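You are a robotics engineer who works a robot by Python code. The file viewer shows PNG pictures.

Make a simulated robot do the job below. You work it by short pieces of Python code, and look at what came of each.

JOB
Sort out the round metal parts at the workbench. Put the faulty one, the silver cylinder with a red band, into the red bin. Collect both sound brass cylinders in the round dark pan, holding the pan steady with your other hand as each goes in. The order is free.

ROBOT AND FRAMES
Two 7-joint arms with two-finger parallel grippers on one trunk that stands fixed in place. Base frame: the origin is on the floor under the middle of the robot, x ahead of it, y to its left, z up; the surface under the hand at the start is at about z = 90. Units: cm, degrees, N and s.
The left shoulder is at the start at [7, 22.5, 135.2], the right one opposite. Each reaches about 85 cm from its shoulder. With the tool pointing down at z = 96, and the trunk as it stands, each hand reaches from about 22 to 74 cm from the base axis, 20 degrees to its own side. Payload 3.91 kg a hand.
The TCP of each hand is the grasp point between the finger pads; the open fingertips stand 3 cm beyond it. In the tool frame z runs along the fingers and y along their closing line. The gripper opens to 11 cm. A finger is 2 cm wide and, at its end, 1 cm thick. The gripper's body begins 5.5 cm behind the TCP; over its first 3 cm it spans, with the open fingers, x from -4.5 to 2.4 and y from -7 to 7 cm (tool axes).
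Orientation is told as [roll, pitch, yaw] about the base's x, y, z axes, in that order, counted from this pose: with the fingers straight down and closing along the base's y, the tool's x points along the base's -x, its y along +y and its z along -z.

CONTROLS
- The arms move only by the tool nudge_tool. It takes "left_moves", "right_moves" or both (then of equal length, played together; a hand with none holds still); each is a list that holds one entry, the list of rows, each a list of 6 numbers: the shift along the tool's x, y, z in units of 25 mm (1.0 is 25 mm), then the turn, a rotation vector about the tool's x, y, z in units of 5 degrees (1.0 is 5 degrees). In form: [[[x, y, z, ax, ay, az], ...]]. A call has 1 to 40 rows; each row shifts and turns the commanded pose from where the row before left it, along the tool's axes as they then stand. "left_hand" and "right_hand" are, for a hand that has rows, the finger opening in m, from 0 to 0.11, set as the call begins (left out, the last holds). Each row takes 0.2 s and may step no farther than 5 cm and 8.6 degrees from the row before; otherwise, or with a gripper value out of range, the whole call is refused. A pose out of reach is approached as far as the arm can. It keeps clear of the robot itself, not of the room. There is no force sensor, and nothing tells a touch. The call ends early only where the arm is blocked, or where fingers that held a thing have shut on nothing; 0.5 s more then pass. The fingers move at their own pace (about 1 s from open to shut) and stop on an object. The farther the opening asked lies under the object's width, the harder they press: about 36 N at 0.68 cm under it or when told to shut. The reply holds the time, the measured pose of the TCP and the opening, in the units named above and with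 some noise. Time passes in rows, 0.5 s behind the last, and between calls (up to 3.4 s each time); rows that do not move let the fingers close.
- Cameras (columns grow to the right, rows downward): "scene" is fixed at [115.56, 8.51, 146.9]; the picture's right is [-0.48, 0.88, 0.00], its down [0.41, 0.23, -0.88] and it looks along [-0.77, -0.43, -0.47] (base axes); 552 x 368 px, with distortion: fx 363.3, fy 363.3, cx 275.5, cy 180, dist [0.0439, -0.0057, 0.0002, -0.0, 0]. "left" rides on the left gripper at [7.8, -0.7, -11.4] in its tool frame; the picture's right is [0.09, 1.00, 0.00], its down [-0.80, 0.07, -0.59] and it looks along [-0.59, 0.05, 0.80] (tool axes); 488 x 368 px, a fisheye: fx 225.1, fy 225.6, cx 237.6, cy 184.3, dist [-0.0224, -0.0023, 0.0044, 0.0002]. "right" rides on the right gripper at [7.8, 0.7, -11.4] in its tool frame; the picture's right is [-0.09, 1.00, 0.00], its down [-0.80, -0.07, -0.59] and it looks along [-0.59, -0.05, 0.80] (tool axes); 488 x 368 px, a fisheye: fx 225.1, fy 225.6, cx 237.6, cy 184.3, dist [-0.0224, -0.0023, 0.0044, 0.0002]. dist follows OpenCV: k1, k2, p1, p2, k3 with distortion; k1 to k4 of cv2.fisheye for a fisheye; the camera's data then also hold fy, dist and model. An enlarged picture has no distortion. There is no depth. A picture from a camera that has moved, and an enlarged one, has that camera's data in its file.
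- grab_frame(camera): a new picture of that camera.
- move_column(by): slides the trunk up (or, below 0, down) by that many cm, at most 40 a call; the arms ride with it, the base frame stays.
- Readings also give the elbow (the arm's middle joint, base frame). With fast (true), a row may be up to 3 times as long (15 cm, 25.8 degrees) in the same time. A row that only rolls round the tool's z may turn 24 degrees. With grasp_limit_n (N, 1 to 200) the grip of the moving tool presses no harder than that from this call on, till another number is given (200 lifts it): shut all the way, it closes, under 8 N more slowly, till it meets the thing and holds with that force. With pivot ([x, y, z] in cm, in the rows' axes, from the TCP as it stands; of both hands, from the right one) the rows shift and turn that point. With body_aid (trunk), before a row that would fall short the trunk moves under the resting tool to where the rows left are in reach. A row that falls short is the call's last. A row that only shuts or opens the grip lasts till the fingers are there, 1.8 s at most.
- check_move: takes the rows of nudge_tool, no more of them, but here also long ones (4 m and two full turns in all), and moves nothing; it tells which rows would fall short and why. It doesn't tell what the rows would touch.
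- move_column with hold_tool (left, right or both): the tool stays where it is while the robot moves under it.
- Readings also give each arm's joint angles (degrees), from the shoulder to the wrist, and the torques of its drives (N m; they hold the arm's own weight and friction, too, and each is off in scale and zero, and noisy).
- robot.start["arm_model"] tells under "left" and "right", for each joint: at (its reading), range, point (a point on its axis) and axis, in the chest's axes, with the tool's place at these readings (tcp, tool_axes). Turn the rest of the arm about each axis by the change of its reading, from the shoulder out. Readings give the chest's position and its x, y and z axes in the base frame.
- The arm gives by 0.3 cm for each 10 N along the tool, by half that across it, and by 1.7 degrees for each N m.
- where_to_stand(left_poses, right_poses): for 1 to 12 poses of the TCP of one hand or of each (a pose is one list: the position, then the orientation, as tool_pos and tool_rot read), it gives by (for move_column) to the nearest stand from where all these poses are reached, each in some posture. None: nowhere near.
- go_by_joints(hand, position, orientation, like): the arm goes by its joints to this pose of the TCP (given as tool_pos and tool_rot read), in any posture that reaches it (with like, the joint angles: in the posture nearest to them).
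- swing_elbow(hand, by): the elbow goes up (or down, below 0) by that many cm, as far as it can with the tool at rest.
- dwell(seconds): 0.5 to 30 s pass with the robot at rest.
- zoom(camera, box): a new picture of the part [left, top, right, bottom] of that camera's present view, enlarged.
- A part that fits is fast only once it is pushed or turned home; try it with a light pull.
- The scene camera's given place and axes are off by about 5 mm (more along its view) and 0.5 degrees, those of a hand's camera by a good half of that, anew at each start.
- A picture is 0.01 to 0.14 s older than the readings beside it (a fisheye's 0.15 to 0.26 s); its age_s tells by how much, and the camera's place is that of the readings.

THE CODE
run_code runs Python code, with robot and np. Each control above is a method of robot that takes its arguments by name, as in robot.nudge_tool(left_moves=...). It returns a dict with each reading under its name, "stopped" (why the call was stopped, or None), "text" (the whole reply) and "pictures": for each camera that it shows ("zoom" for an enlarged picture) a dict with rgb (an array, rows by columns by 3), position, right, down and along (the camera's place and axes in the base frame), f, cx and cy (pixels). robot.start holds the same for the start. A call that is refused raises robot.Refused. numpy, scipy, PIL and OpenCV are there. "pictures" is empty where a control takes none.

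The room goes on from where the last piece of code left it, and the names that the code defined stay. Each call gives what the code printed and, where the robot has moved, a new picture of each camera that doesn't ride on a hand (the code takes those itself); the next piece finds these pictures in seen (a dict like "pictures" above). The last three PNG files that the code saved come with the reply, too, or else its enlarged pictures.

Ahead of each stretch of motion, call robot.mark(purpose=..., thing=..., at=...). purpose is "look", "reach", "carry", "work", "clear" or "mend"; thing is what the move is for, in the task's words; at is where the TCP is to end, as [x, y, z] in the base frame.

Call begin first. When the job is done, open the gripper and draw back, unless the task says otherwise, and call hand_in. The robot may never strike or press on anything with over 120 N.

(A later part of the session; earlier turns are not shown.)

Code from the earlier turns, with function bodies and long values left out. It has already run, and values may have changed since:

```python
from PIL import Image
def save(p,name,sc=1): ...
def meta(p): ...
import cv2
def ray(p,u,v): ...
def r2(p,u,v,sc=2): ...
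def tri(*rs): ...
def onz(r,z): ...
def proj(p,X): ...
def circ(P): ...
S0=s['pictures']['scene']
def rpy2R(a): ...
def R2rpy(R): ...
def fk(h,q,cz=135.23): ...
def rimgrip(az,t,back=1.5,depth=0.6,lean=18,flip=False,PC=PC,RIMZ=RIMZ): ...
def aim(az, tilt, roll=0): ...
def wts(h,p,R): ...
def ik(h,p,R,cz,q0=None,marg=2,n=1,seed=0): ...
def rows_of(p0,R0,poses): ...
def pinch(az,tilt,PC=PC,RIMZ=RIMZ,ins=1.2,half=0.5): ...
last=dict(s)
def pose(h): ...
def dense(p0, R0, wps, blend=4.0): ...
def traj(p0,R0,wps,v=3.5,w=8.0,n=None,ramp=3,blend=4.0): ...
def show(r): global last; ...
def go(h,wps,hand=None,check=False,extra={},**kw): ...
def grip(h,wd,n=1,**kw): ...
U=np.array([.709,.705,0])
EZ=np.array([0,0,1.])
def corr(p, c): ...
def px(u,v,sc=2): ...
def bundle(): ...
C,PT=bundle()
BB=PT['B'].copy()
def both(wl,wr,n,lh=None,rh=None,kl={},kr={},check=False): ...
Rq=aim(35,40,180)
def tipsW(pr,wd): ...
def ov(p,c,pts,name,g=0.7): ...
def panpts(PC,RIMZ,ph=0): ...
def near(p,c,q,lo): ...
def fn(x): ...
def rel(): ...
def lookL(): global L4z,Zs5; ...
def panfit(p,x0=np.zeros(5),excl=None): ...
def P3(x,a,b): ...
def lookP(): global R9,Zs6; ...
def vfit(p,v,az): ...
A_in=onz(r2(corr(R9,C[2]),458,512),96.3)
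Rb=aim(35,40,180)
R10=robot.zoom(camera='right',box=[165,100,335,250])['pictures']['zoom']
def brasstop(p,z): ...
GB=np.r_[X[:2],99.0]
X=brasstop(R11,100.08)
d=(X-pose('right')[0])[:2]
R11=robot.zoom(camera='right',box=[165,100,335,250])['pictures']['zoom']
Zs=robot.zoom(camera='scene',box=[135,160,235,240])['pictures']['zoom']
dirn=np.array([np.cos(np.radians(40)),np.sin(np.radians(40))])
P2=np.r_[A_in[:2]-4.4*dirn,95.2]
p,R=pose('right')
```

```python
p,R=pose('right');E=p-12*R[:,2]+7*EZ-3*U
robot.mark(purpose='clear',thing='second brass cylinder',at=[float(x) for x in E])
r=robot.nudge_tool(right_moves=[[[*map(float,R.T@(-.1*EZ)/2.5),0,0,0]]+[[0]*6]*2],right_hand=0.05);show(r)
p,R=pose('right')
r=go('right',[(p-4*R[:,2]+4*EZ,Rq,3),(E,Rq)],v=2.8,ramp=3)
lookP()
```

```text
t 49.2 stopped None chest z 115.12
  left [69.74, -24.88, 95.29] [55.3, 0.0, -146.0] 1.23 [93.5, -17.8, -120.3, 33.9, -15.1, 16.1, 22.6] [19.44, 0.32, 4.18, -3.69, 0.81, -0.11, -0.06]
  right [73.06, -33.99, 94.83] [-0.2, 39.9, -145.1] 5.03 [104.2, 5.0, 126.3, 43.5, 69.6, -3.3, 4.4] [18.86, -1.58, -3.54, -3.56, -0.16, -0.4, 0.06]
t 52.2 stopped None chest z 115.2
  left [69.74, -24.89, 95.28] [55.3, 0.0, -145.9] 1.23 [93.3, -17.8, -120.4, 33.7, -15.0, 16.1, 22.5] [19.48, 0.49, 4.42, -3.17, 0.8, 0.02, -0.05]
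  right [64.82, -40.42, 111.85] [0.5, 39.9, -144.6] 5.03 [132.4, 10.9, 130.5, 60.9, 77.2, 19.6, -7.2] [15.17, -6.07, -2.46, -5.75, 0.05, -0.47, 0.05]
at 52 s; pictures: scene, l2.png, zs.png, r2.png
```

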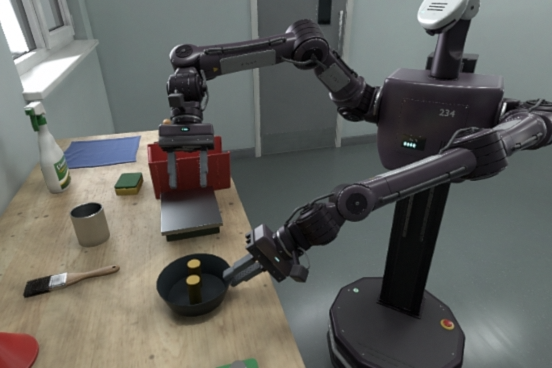

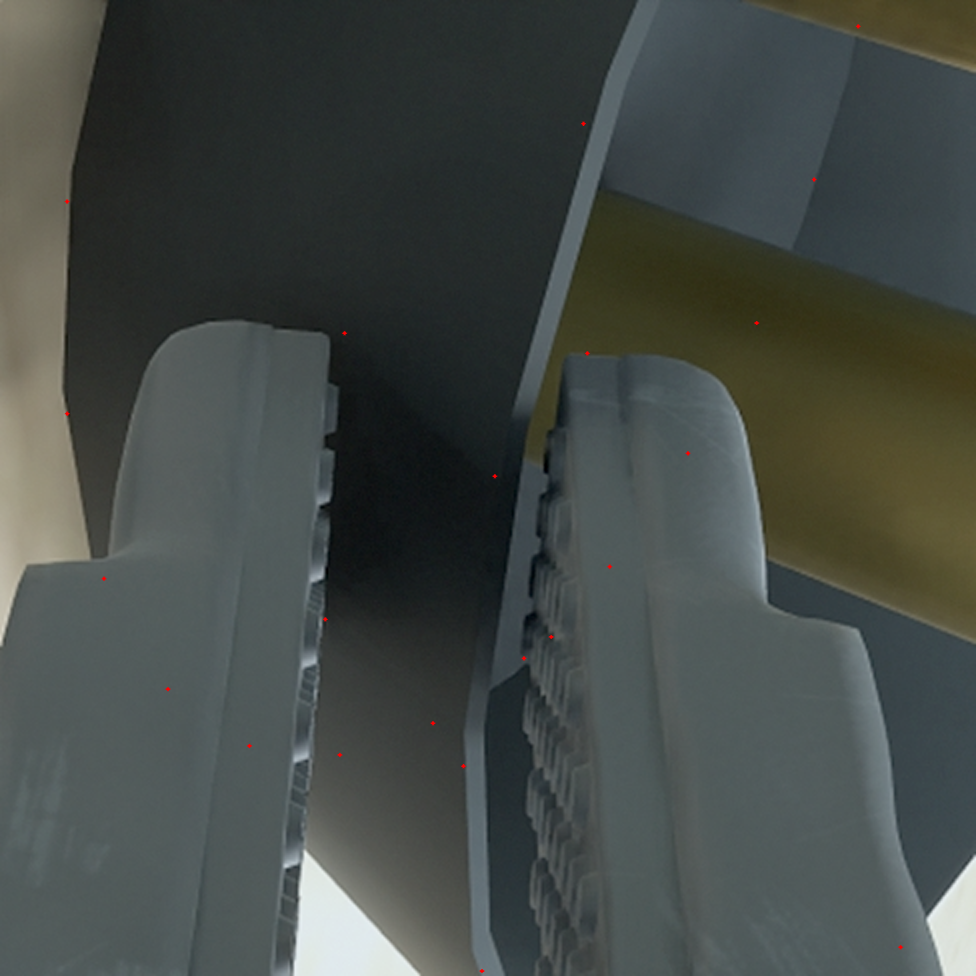

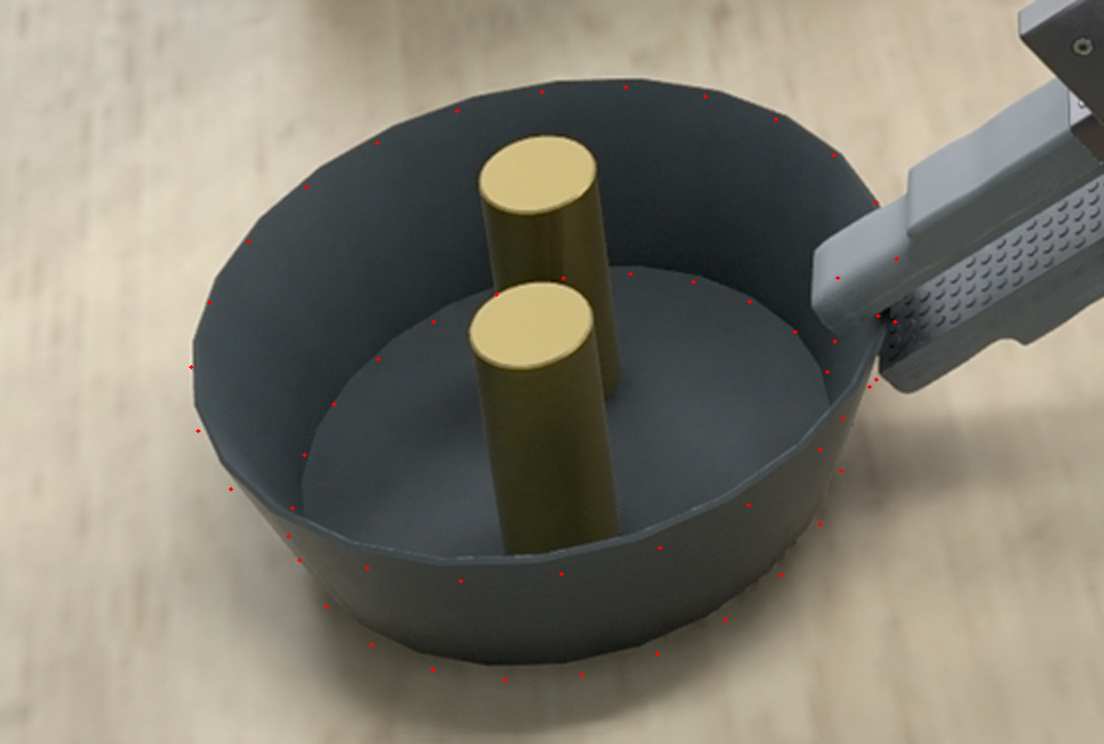

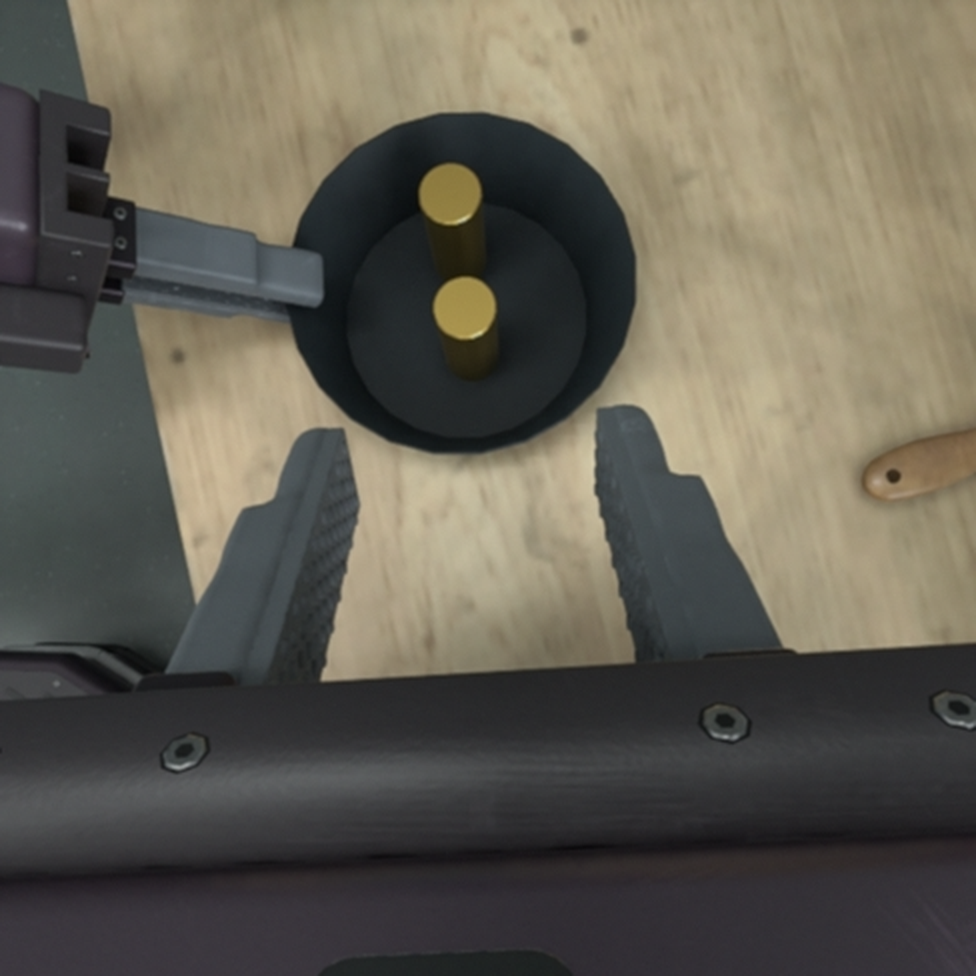

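```python
p,R=pose('left');E=p-15*R[:,2]+3*EZ
robot.mark(purpose='clear',thing='round dark pan',at=[float(x) for x in E])
r=grip('left',0.036)
if last['left_grip_width']>2.5:
    r=go('left',[(p-5*R[:,2],R,2),(E,R)],v=2.8,ramp=3)
Zf=robot.zoom(camera='scene',box=[0,95,320,368])['pictures']['zoom'];save(Zf,'zs.png',2)
Rf=robot.grab_frame(camera='right')['pictures']['right'];save(Rf,'r1.png',2)
Sf=robot.grab_frame(camera='scene')['pictures']['scene']
Image.fromarray(np.hstack([S0['rgb'][90:,:310],Sf['rgb'][90:,:310]])).resize((1240,556),Image.LANCZOS).save('cmp.png')
```

```text
t 53.2 stopped None chest z 115.22
  left [69.73, -24.99, 95.19] [55.2, 0.0, -146.0] 3.64 [93.1, -18.1, -120.4, 33.3, -15.1, 16.3, 22.5] [22.09, 0.49, 5.09, -4.77, 1.57, -0.23, -0.09]
  right [64.83, -40.42, 111.88] [0.5, 39.9, -144.5] 5.03 [132.5, 10.8, 130.4, 61.0, 77.3, 19.5, -7.2] [15.37, -5.65, -2.74, -5.51, 0.13, -0.44, 0.1]
t 56.1 stopped None chest z 115.16
  left [62.71, -14.77, 106.93] [55.2, 0.0, -145.9] 3.64 [114.8, 12.1, -113.1, 81.3, -22.3, 6.0, 28.0] [20.08, 1.23, 9.09, -4.46, 1.46, -0.3, -0.11]
  right [64.85, -40.44, 111.83] [0.5, 39.9, -144.6] 5.03 [132.4, 11.0, 130.5, 60.8, 77.3, 19.6, -7.2] [15.32, -5.83, -2.65, -5.31, 0.12, -0.45, 0.1]
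at 56 s; pictures: scene, zs.png, r1.png, cmp.png
```

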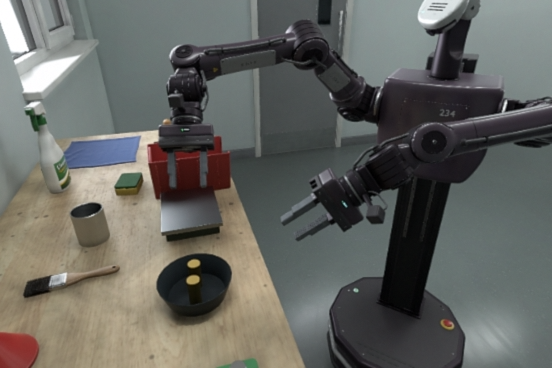

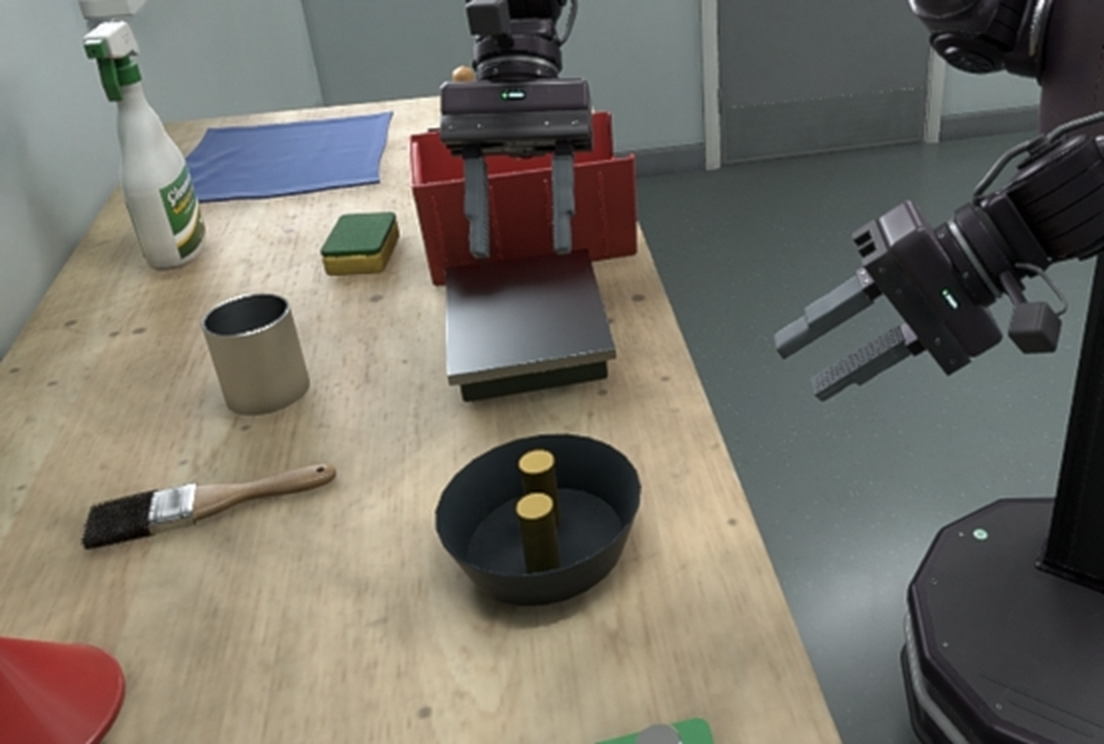

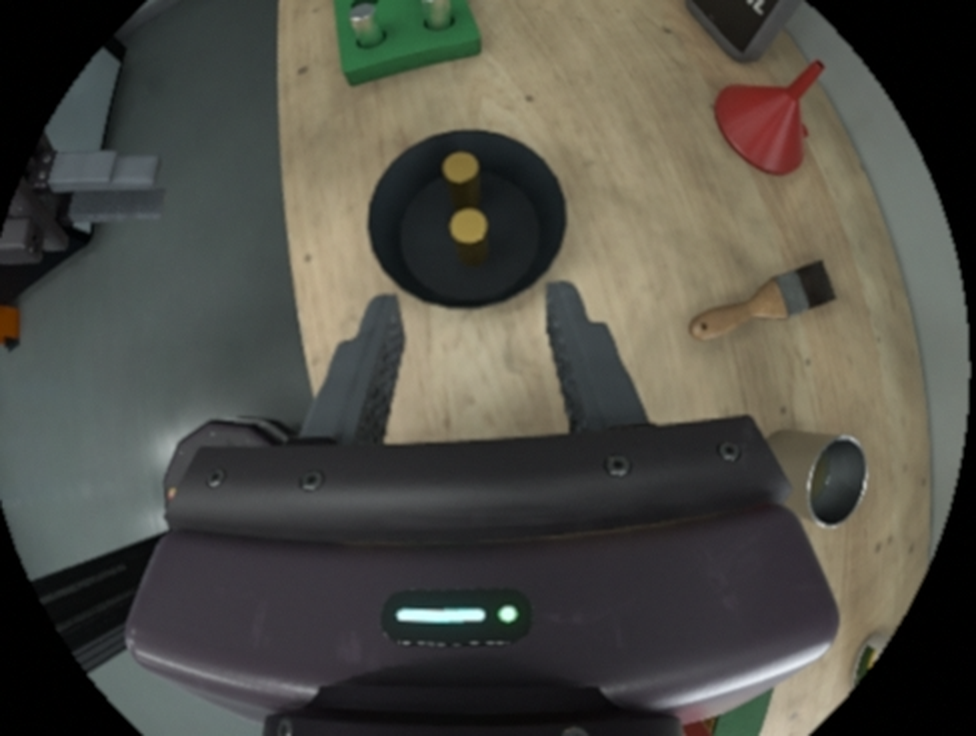

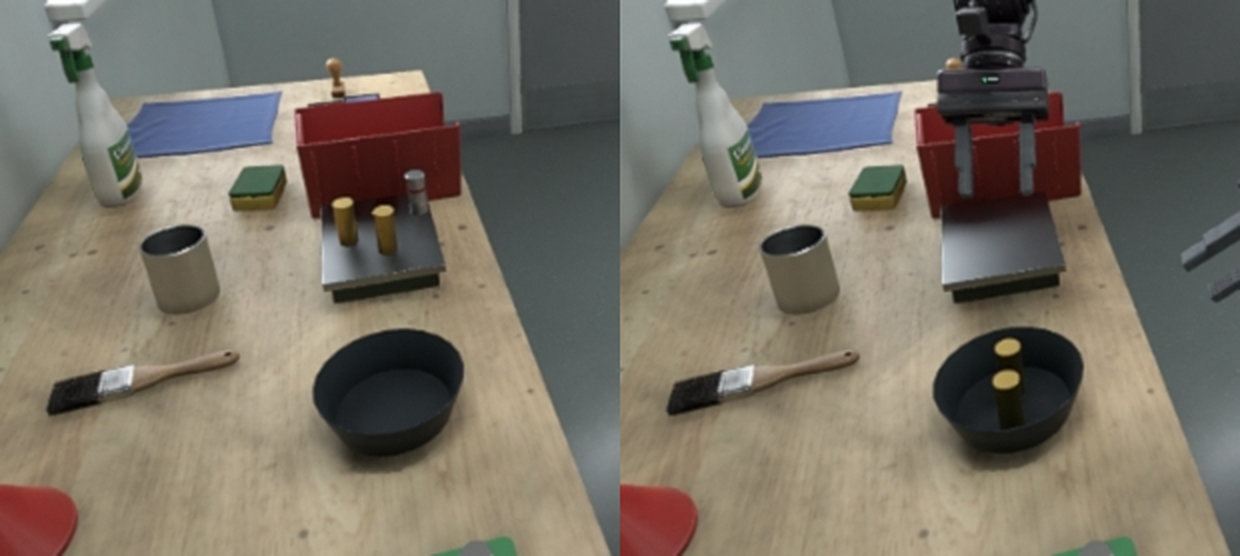

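```python
Zg=robot.zoom(camera='right',box=[160,0,245,50])['pictures']['zoom'];save(Zg,'zg.png',2)
Lf=robot.grab_frame(camera='left')['pictures']['left'];save(Lf,'l1.png',2)
```

```text
at 56 s; pictures: zg.png, l1.png
```

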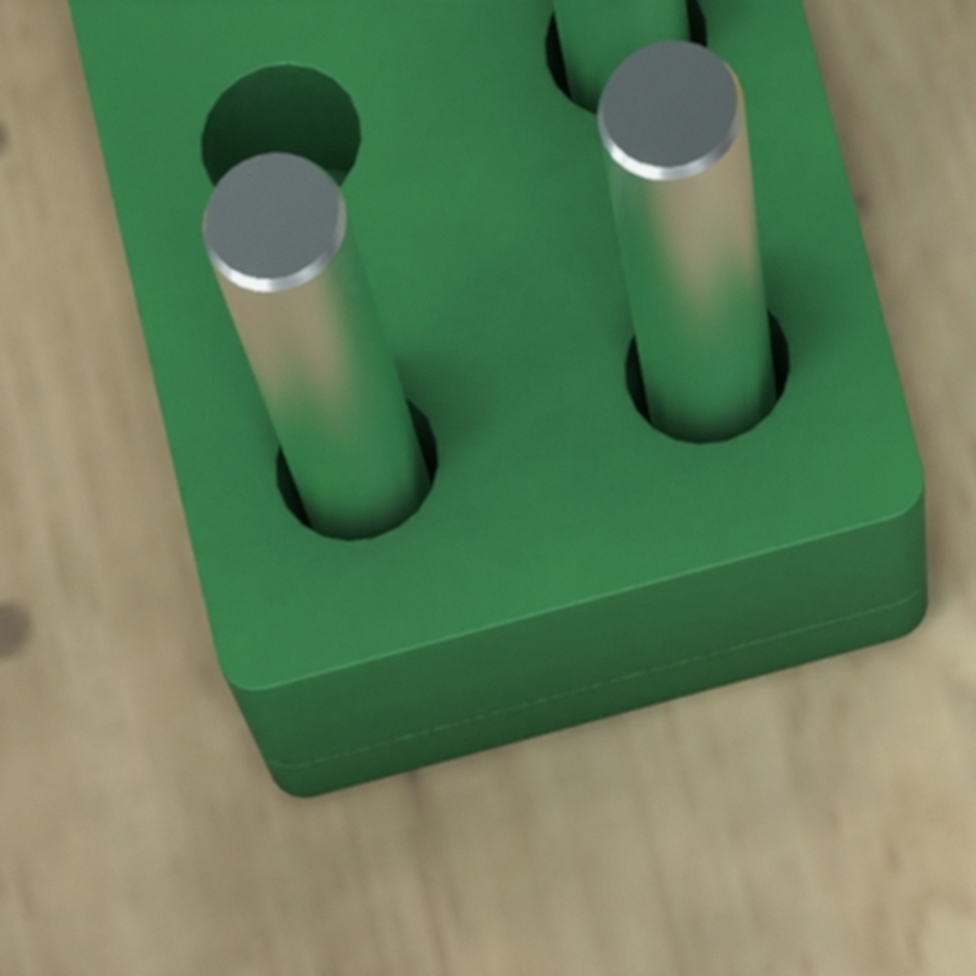

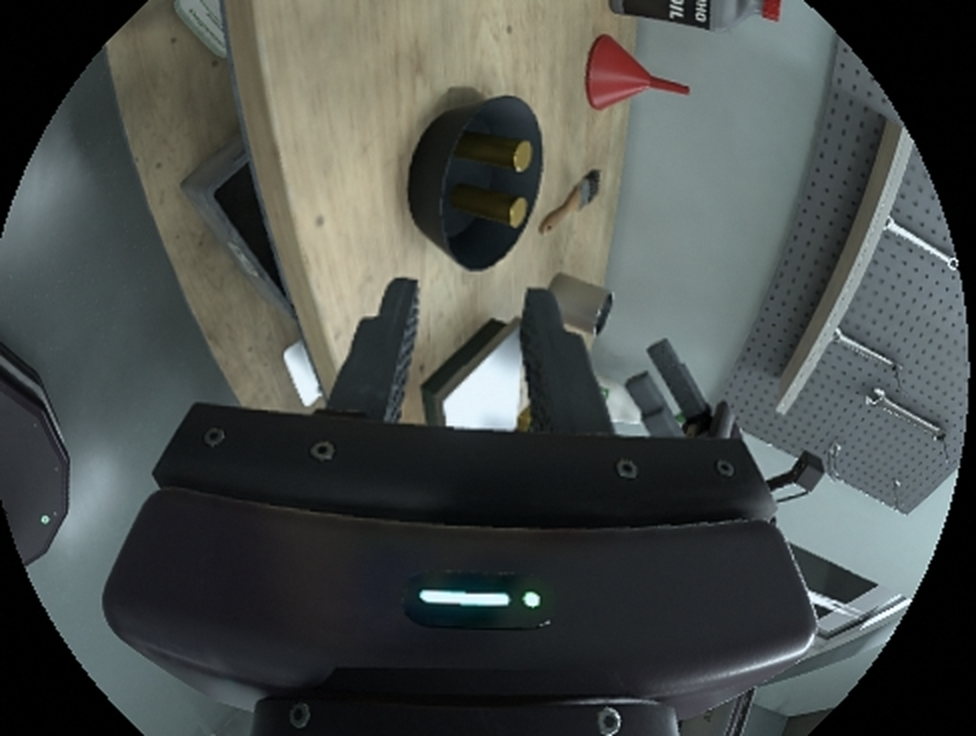

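Request:
hand_in()

```text
Handed in.
```

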